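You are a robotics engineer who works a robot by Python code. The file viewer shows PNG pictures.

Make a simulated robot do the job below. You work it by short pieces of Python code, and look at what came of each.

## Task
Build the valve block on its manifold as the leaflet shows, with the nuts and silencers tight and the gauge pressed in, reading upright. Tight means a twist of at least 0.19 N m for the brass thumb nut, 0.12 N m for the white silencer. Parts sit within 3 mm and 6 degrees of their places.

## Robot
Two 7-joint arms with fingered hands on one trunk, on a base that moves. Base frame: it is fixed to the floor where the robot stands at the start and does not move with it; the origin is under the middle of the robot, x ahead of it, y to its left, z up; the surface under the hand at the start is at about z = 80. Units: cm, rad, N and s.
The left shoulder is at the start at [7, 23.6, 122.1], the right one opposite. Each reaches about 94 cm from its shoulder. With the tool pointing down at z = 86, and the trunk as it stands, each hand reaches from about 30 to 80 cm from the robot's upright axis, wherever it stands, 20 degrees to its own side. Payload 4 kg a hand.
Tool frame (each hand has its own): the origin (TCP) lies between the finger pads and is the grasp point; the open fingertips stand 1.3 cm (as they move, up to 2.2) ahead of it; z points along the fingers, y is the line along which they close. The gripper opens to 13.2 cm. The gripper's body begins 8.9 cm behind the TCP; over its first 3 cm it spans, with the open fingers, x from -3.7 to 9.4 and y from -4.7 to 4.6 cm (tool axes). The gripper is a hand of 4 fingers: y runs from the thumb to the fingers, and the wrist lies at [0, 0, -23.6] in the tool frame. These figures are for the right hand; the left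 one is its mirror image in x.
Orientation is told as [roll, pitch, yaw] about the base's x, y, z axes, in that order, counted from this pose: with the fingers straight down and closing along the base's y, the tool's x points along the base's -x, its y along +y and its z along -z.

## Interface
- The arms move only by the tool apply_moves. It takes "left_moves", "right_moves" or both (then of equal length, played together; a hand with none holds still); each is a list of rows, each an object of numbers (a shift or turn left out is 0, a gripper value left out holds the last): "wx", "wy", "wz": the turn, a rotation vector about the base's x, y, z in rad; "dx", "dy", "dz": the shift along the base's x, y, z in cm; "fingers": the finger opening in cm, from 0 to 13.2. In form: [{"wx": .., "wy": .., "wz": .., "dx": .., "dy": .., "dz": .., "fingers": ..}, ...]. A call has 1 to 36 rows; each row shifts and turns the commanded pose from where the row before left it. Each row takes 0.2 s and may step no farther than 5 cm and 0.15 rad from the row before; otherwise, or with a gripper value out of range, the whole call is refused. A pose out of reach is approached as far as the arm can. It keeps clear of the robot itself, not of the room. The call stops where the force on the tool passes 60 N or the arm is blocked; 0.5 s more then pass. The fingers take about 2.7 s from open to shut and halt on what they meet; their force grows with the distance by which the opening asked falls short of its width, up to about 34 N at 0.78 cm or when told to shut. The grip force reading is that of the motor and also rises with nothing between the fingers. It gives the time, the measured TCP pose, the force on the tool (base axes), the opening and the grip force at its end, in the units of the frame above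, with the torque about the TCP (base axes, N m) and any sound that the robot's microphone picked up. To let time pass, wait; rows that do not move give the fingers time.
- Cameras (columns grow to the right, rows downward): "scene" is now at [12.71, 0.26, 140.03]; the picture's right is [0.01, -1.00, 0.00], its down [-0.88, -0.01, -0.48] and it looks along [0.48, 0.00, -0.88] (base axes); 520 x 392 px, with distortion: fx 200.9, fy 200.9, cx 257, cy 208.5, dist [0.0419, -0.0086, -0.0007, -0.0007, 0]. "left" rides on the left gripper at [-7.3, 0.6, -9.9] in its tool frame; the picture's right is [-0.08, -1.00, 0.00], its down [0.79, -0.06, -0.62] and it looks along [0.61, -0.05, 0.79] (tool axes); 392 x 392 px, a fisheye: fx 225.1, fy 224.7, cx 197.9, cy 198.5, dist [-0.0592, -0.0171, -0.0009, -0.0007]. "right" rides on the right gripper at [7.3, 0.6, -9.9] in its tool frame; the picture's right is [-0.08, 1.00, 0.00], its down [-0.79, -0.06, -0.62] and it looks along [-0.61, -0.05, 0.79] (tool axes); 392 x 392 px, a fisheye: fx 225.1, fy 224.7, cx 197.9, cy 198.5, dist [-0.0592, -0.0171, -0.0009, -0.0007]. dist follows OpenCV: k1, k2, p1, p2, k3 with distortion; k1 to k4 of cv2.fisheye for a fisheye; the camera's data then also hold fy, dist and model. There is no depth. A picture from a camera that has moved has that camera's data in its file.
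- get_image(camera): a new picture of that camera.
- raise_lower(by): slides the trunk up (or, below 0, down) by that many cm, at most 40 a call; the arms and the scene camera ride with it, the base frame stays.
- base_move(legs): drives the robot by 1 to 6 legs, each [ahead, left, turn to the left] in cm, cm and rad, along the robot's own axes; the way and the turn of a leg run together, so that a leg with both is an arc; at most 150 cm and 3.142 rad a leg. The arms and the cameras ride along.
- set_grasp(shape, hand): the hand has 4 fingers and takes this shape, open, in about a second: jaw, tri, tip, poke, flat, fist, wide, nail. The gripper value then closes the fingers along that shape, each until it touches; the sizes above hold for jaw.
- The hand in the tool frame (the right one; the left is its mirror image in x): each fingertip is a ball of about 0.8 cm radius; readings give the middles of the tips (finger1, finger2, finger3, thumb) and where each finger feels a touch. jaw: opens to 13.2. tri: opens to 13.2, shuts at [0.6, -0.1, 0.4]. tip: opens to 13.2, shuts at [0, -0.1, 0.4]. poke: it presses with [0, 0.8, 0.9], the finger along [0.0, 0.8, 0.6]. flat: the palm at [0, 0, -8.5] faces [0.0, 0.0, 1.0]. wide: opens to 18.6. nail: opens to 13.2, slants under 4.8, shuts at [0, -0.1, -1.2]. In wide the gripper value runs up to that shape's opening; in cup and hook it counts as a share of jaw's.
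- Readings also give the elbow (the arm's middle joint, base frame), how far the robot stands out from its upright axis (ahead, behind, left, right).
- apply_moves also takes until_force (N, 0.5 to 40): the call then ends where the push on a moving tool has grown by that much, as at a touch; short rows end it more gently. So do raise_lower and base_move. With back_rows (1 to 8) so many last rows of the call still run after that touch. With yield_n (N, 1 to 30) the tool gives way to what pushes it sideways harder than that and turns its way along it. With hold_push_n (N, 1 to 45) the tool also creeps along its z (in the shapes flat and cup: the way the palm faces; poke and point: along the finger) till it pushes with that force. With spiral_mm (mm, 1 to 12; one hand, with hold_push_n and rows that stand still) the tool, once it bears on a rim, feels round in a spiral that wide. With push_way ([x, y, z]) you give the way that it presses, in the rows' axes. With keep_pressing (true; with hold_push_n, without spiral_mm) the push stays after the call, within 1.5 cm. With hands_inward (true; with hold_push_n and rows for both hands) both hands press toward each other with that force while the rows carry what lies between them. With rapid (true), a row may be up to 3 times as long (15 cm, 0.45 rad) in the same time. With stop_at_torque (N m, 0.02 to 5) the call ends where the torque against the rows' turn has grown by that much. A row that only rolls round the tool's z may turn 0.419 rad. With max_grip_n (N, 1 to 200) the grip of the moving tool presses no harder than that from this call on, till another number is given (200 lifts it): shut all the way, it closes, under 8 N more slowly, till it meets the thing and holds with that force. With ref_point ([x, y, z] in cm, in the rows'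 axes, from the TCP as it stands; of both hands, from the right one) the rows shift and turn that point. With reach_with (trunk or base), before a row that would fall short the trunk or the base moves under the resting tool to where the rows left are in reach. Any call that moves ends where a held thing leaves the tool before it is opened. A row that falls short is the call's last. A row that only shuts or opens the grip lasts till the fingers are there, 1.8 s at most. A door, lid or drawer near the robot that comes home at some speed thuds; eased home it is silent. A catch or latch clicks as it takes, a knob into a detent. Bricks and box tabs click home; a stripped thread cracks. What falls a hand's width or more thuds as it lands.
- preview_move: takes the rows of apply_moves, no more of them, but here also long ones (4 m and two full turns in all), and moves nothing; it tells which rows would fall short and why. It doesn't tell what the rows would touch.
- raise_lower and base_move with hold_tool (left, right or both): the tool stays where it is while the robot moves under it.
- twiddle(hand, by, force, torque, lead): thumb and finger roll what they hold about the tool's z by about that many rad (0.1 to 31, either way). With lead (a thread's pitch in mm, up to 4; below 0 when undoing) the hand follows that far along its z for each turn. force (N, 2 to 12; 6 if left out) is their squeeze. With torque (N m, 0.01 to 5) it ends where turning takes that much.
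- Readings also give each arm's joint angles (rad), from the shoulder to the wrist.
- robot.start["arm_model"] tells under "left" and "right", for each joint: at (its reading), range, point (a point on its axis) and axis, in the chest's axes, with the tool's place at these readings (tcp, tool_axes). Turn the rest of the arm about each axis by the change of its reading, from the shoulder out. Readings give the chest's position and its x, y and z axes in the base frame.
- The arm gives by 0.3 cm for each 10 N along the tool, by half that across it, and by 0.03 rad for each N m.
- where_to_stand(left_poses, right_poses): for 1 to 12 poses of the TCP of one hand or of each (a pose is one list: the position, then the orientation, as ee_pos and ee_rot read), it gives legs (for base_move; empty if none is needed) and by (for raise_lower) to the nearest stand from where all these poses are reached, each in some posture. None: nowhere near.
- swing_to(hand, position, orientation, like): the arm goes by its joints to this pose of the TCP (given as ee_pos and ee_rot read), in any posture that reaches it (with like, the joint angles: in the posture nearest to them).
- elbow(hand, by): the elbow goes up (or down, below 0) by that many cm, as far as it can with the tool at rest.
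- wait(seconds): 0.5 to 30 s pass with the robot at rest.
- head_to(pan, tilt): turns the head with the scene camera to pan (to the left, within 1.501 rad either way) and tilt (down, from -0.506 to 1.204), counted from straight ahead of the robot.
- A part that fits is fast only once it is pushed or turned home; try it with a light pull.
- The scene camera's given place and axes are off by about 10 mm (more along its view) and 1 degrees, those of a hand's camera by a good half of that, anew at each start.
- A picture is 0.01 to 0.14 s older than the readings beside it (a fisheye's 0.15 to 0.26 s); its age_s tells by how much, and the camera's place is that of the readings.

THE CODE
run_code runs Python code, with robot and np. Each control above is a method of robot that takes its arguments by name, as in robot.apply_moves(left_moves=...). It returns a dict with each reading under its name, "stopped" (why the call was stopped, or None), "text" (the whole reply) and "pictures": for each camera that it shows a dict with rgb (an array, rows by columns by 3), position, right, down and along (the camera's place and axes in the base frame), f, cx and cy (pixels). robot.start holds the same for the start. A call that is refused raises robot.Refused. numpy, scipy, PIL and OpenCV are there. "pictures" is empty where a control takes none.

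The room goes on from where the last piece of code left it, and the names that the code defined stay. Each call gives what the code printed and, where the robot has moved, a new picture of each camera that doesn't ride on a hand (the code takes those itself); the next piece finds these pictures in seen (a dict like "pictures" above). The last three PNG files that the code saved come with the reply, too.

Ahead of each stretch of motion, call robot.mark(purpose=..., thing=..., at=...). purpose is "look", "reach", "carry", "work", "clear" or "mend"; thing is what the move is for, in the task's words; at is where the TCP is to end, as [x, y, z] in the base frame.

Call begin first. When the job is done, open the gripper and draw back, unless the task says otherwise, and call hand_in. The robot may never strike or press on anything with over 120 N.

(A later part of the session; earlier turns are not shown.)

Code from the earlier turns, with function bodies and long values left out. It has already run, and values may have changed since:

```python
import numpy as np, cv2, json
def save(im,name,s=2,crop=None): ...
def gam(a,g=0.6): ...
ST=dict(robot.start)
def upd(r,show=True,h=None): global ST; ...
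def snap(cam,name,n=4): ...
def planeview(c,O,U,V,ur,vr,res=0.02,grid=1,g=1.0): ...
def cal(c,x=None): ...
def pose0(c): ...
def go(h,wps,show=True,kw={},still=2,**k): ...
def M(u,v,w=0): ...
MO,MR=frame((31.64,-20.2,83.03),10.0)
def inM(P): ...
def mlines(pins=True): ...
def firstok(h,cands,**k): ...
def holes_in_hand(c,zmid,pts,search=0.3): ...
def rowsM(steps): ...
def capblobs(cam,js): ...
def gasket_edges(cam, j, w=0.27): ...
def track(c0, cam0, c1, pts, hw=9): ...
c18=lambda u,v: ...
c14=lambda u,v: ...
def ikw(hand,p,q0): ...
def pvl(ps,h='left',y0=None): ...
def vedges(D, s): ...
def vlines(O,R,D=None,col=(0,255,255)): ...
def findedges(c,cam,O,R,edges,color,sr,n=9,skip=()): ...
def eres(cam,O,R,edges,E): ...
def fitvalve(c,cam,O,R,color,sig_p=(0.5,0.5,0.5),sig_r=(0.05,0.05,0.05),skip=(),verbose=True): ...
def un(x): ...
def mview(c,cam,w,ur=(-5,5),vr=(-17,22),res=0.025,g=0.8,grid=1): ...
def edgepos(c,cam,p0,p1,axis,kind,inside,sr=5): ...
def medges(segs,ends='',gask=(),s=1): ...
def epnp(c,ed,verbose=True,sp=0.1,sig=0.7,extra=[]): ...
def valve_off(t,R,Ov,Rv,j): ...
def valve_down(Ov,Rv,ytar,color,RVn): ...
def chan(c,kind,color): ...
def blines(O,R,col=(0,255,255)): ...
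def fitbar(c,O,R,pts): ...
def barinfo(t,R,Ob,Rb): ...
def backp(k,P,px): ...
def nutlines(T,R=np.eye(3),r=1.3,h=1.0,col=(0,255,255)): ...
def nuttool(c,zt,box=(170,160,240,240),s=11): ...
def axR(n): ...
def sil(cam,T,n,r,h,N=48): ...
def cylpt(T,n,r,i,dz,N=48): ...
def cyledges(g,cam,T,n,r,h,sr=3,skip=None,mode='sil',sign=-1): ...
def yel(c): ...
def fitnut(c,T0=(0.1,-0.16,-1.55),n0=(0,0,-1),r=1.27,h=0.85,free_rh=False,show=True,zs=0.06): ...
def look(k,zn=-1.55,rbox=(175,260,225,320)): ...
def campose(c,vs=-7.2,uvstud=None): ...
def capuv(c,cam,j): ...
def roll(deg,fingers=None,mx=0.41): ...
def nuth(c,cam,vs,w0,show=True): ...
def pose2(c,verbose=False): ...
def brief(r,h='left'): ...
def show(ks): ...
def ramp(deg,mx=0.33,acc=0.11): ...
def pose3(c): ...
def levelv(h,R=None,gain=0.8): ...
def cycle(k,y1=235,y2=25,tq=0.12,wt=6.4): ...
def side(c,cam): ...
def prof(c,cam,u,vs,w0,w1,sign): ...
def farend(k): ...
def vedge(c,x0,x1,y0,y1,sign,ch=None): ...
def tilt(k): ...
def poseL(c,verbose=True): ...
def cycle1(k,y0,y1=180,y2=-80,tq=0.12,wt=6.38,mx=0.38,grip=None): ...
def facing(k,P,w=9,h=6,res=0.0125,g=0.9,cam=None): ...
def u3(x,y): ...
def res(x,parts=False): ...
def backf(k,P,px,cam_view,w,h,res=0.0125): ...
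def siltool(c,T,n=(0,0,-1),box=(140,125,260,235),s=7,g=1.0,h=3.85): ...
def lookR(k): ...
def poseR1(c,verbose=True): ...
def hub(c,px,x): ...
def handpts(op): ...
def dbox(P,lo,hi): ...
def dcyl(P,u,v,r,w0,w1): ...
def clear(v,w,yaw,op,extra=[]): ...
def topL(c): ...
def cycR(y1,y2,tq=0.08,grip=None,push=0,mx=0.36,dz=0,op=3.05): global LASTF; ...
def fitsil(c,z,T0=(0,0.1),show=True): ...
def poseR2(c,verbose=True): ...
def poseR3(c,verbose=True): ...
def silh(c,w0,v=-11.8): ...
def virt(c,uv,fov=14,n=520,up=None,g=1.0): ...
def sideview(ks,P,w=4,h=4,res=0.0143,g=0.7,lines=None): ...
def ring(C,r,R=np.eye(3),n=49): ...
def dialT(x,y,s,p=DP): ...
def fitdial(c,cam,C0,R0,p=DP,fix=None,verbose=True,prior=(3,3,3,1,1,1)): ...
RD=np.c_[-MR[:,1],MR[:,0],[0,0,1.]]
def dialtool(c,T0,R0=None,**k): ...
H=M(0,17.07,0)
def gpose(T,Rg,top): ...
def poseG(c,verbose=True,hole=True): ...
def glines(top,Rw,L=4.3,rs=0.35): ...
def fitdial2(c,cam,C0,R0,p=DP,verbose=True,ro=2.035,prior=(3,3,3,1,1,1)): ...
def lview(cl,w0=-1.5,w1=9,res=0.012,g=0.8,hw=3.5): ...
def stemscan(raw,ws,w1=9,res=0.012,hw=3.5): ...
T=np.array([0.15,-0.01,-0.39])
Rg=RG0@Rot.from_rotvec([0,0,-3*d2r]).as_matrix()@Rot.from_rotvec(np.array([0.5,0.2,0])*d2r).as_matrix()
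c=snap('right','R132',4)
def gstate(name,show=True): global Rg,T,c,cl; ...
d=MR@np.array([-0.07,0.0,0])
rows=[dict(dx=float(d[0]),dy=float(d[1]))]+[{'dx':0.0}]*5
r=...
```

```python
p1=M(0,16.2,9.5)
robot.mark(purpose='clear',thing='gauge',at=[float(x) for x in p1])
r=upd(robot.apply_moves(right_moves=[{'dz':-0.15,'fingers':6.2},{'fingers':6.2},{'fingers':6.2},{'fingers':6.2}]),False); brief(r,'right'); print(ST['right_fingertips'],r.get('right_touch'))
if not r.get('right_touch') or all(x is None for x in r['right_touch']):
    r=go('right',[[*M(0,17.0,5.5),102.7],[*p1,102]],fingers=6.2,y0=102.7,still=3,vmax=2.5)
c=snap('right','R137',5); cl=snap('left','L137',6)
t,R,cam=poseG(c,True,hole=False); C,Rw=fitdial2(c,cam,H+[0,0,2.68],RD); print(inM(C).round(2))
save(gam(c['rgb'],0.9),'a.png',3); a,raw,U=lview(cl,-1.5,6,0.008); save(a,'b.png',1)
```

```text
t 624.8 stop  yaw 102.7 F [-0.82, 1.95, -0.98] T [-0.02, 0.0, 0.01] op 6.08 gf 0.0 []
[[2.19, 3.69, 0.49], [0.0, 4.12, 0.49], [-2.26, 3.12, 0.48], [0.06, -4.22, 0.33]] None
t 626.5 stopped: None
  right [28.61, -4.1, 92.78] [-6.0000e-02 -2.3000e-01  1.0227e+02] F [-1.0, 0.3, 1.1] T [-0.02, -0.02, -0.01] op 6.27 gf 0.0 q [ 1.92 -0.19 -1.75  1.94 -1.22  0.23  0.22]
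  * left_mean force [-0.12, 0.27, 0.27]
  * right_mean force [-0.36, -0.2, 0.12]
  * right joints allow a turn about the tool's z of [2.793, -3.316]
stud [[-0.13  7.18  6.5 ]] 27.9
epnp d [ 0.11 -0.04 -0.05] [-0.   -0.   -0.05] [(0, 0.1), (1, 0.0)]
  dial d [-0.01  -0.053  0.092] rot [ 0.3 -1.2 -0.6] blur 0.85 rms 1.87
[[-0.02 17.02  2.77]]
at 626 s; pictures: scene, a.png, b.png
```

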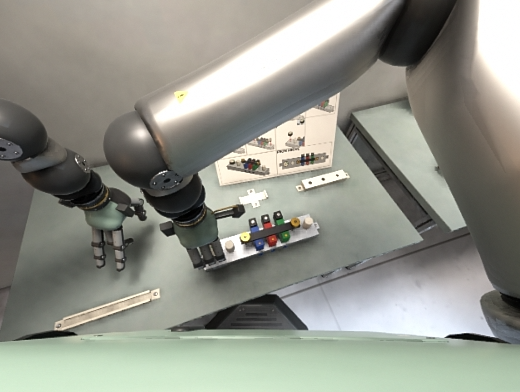

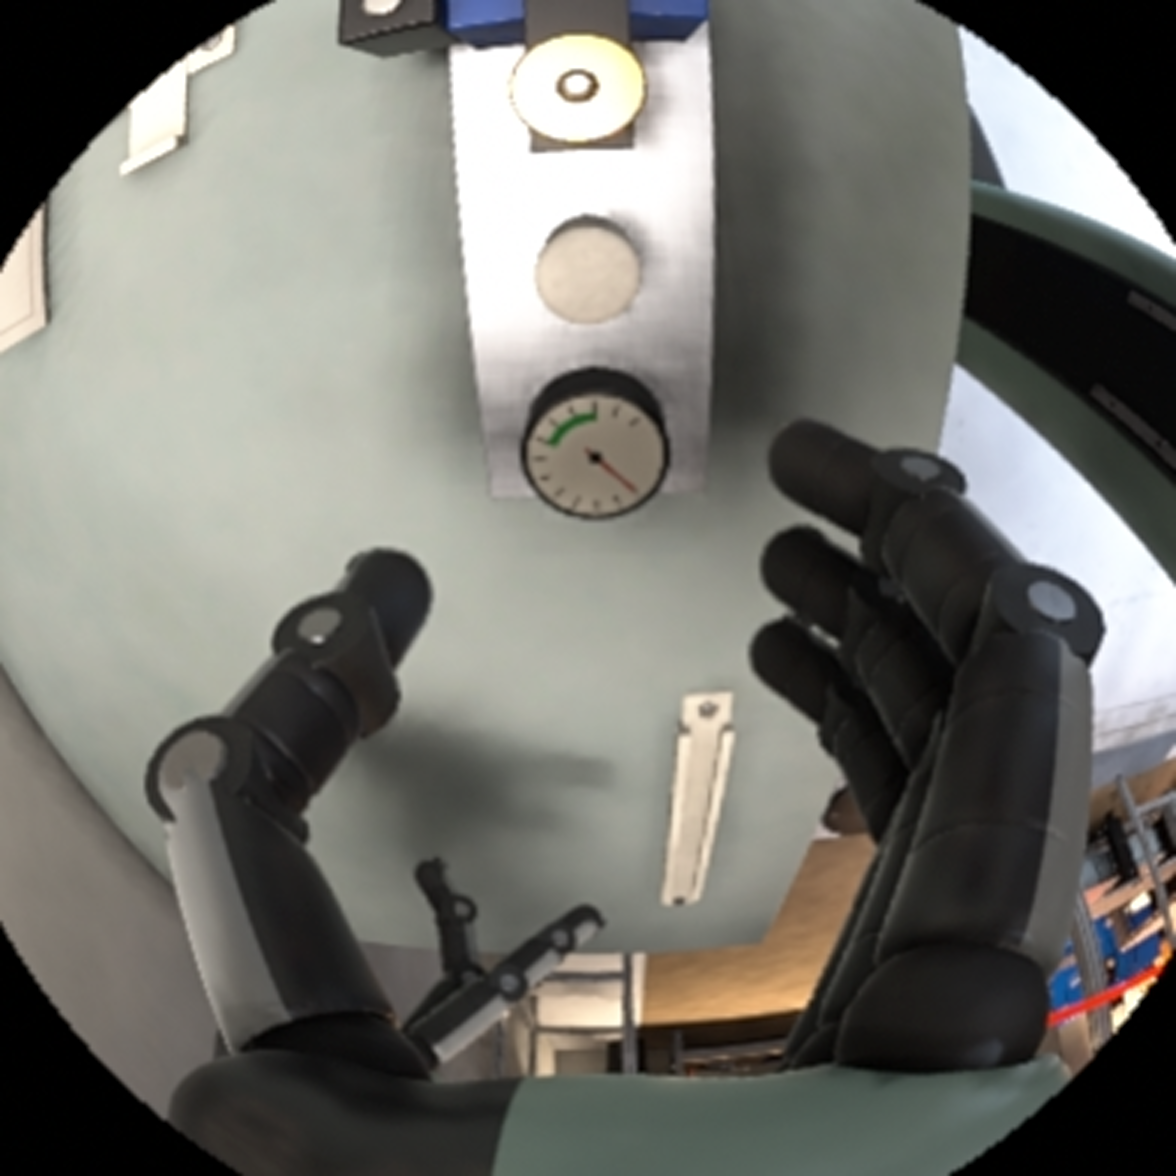

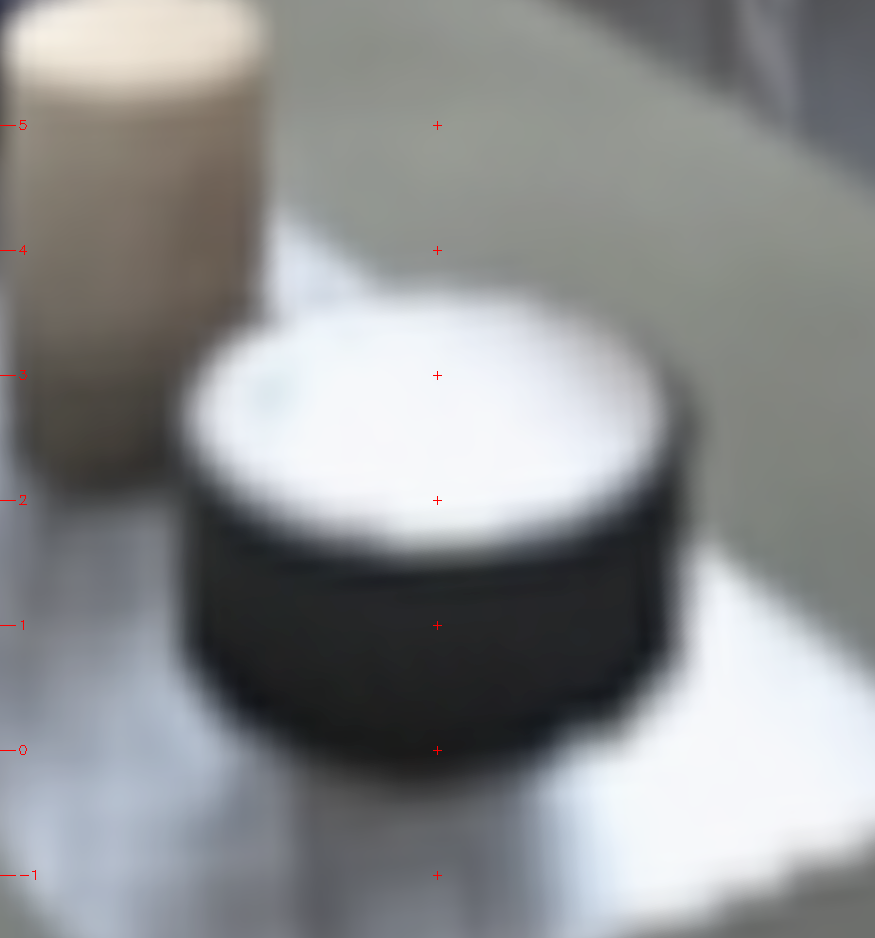

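```python
p2=M(0,-23,17)
robot.mark(purpose='clear',thing='valve block',at=[float(x) for x in p2])
wps=[[*M(0,8,13.5),102],[*p2,100]]
if firstok('right',[wps],y0=102): r=go('right',wps,fingers=8,y0=102,still=3)
c=snap('right','R138',6); cs=snap('scene','S138',10); cl=snap('left','L138',6)
cam=dict(cal(cs),rgb=cs['rgb'])
a=planeview(cam,M(0,0,4),-MR[:,1],-MR[:,0],(-26,22),(-10,9),0.035,0,0.9)
save(a,'a.png',1); save(gam(c['rgb'],0.9),'b.png',6,(120,80,280,260))
save(np.hstack([cv2.resize(gam(cl['rgb'],0.9),None,fx=2,fy=2),cv2.resize(gam(c['rgb'],0.9),None,fx=2,fy=2)]),'c.png',1)
```

```text
0 ok 13
t 629.7 stopped: None
  right [35.65, -42.86, 99.99] [-6.000e-02 -1.700e-01  9.981e+01] F [0.3, -0.4, 0.3] T [-0.02, 0.04, 0.01] op 7.79 gf 0.1 q [ 2.28  0.88 -2.13  2.21 -1.32  0.36 -0.63]
  * left_mean force [0.13, -0.02, 0.12]
  * right_mean force [-0.06, -0.19, 0.25]
  * right joints allow a turn about the tool's z of [3.491, -2.443]
at 630 s; pictures: scene, a.png, b.png, c.png
```

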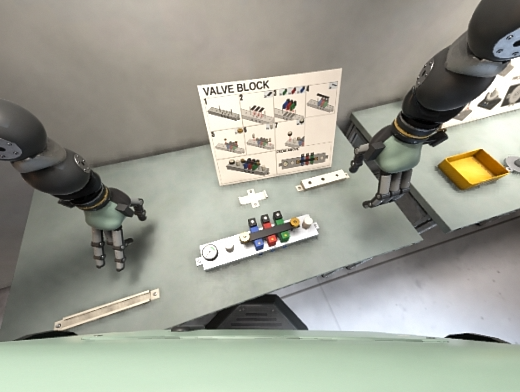

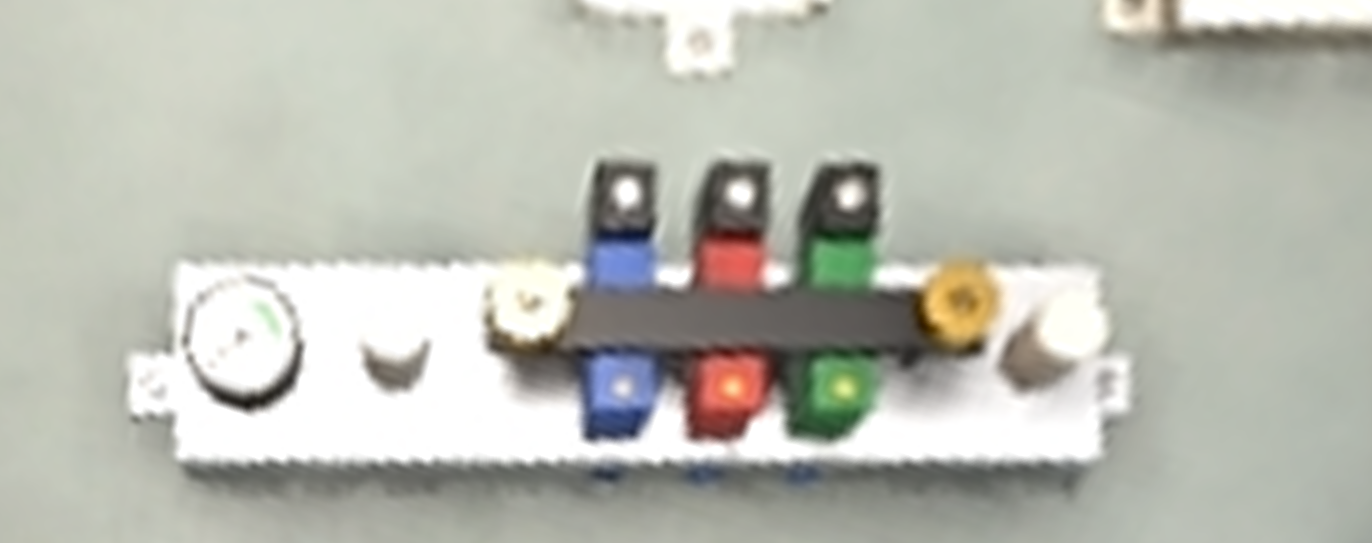

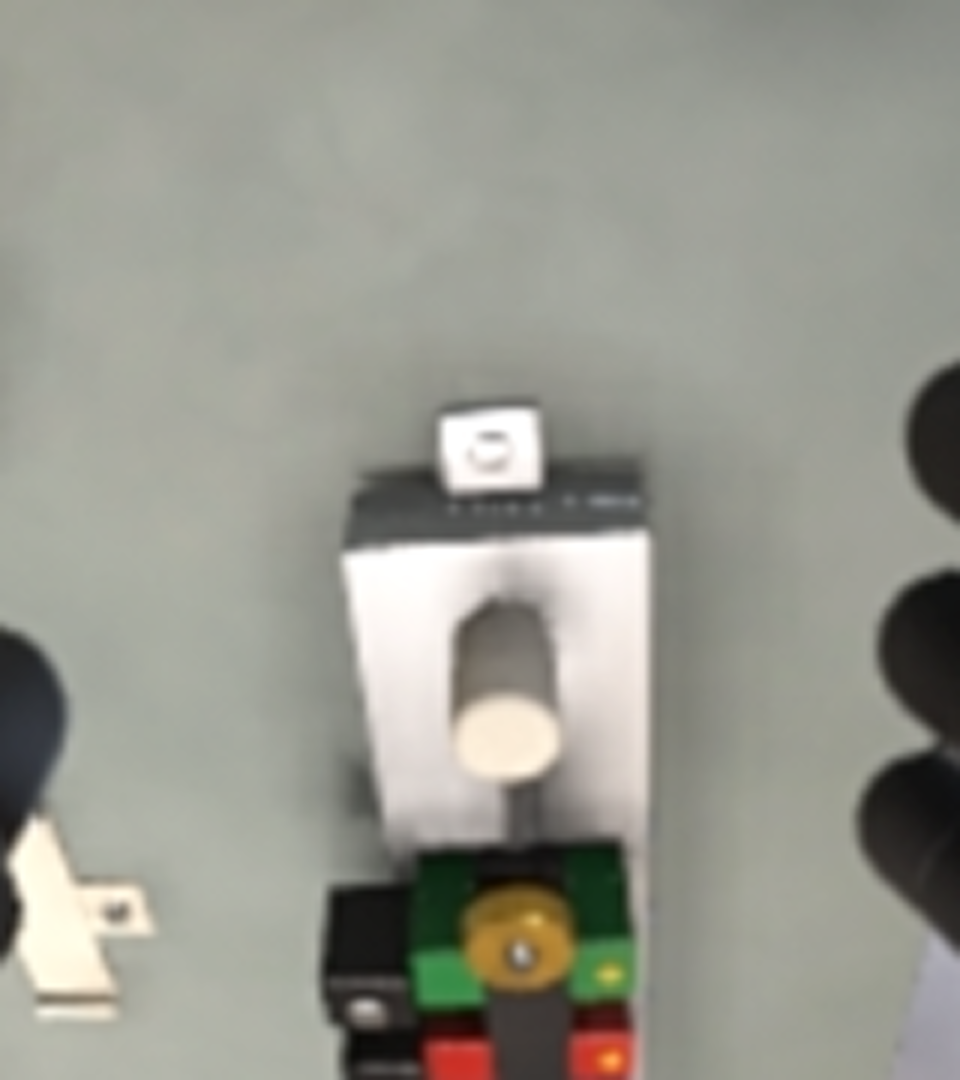

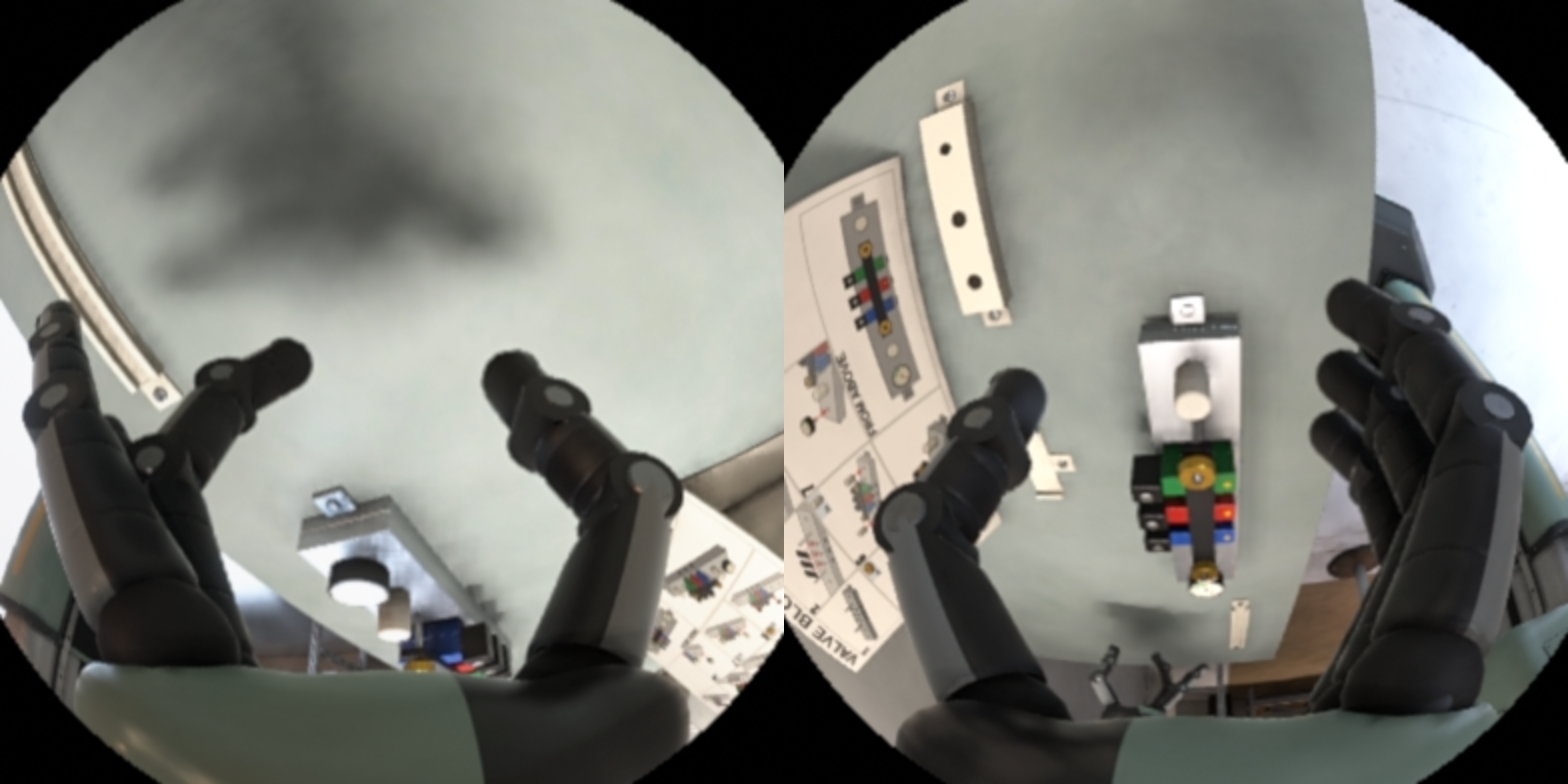

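Request:
hand_in()

```text
Handed in.
```

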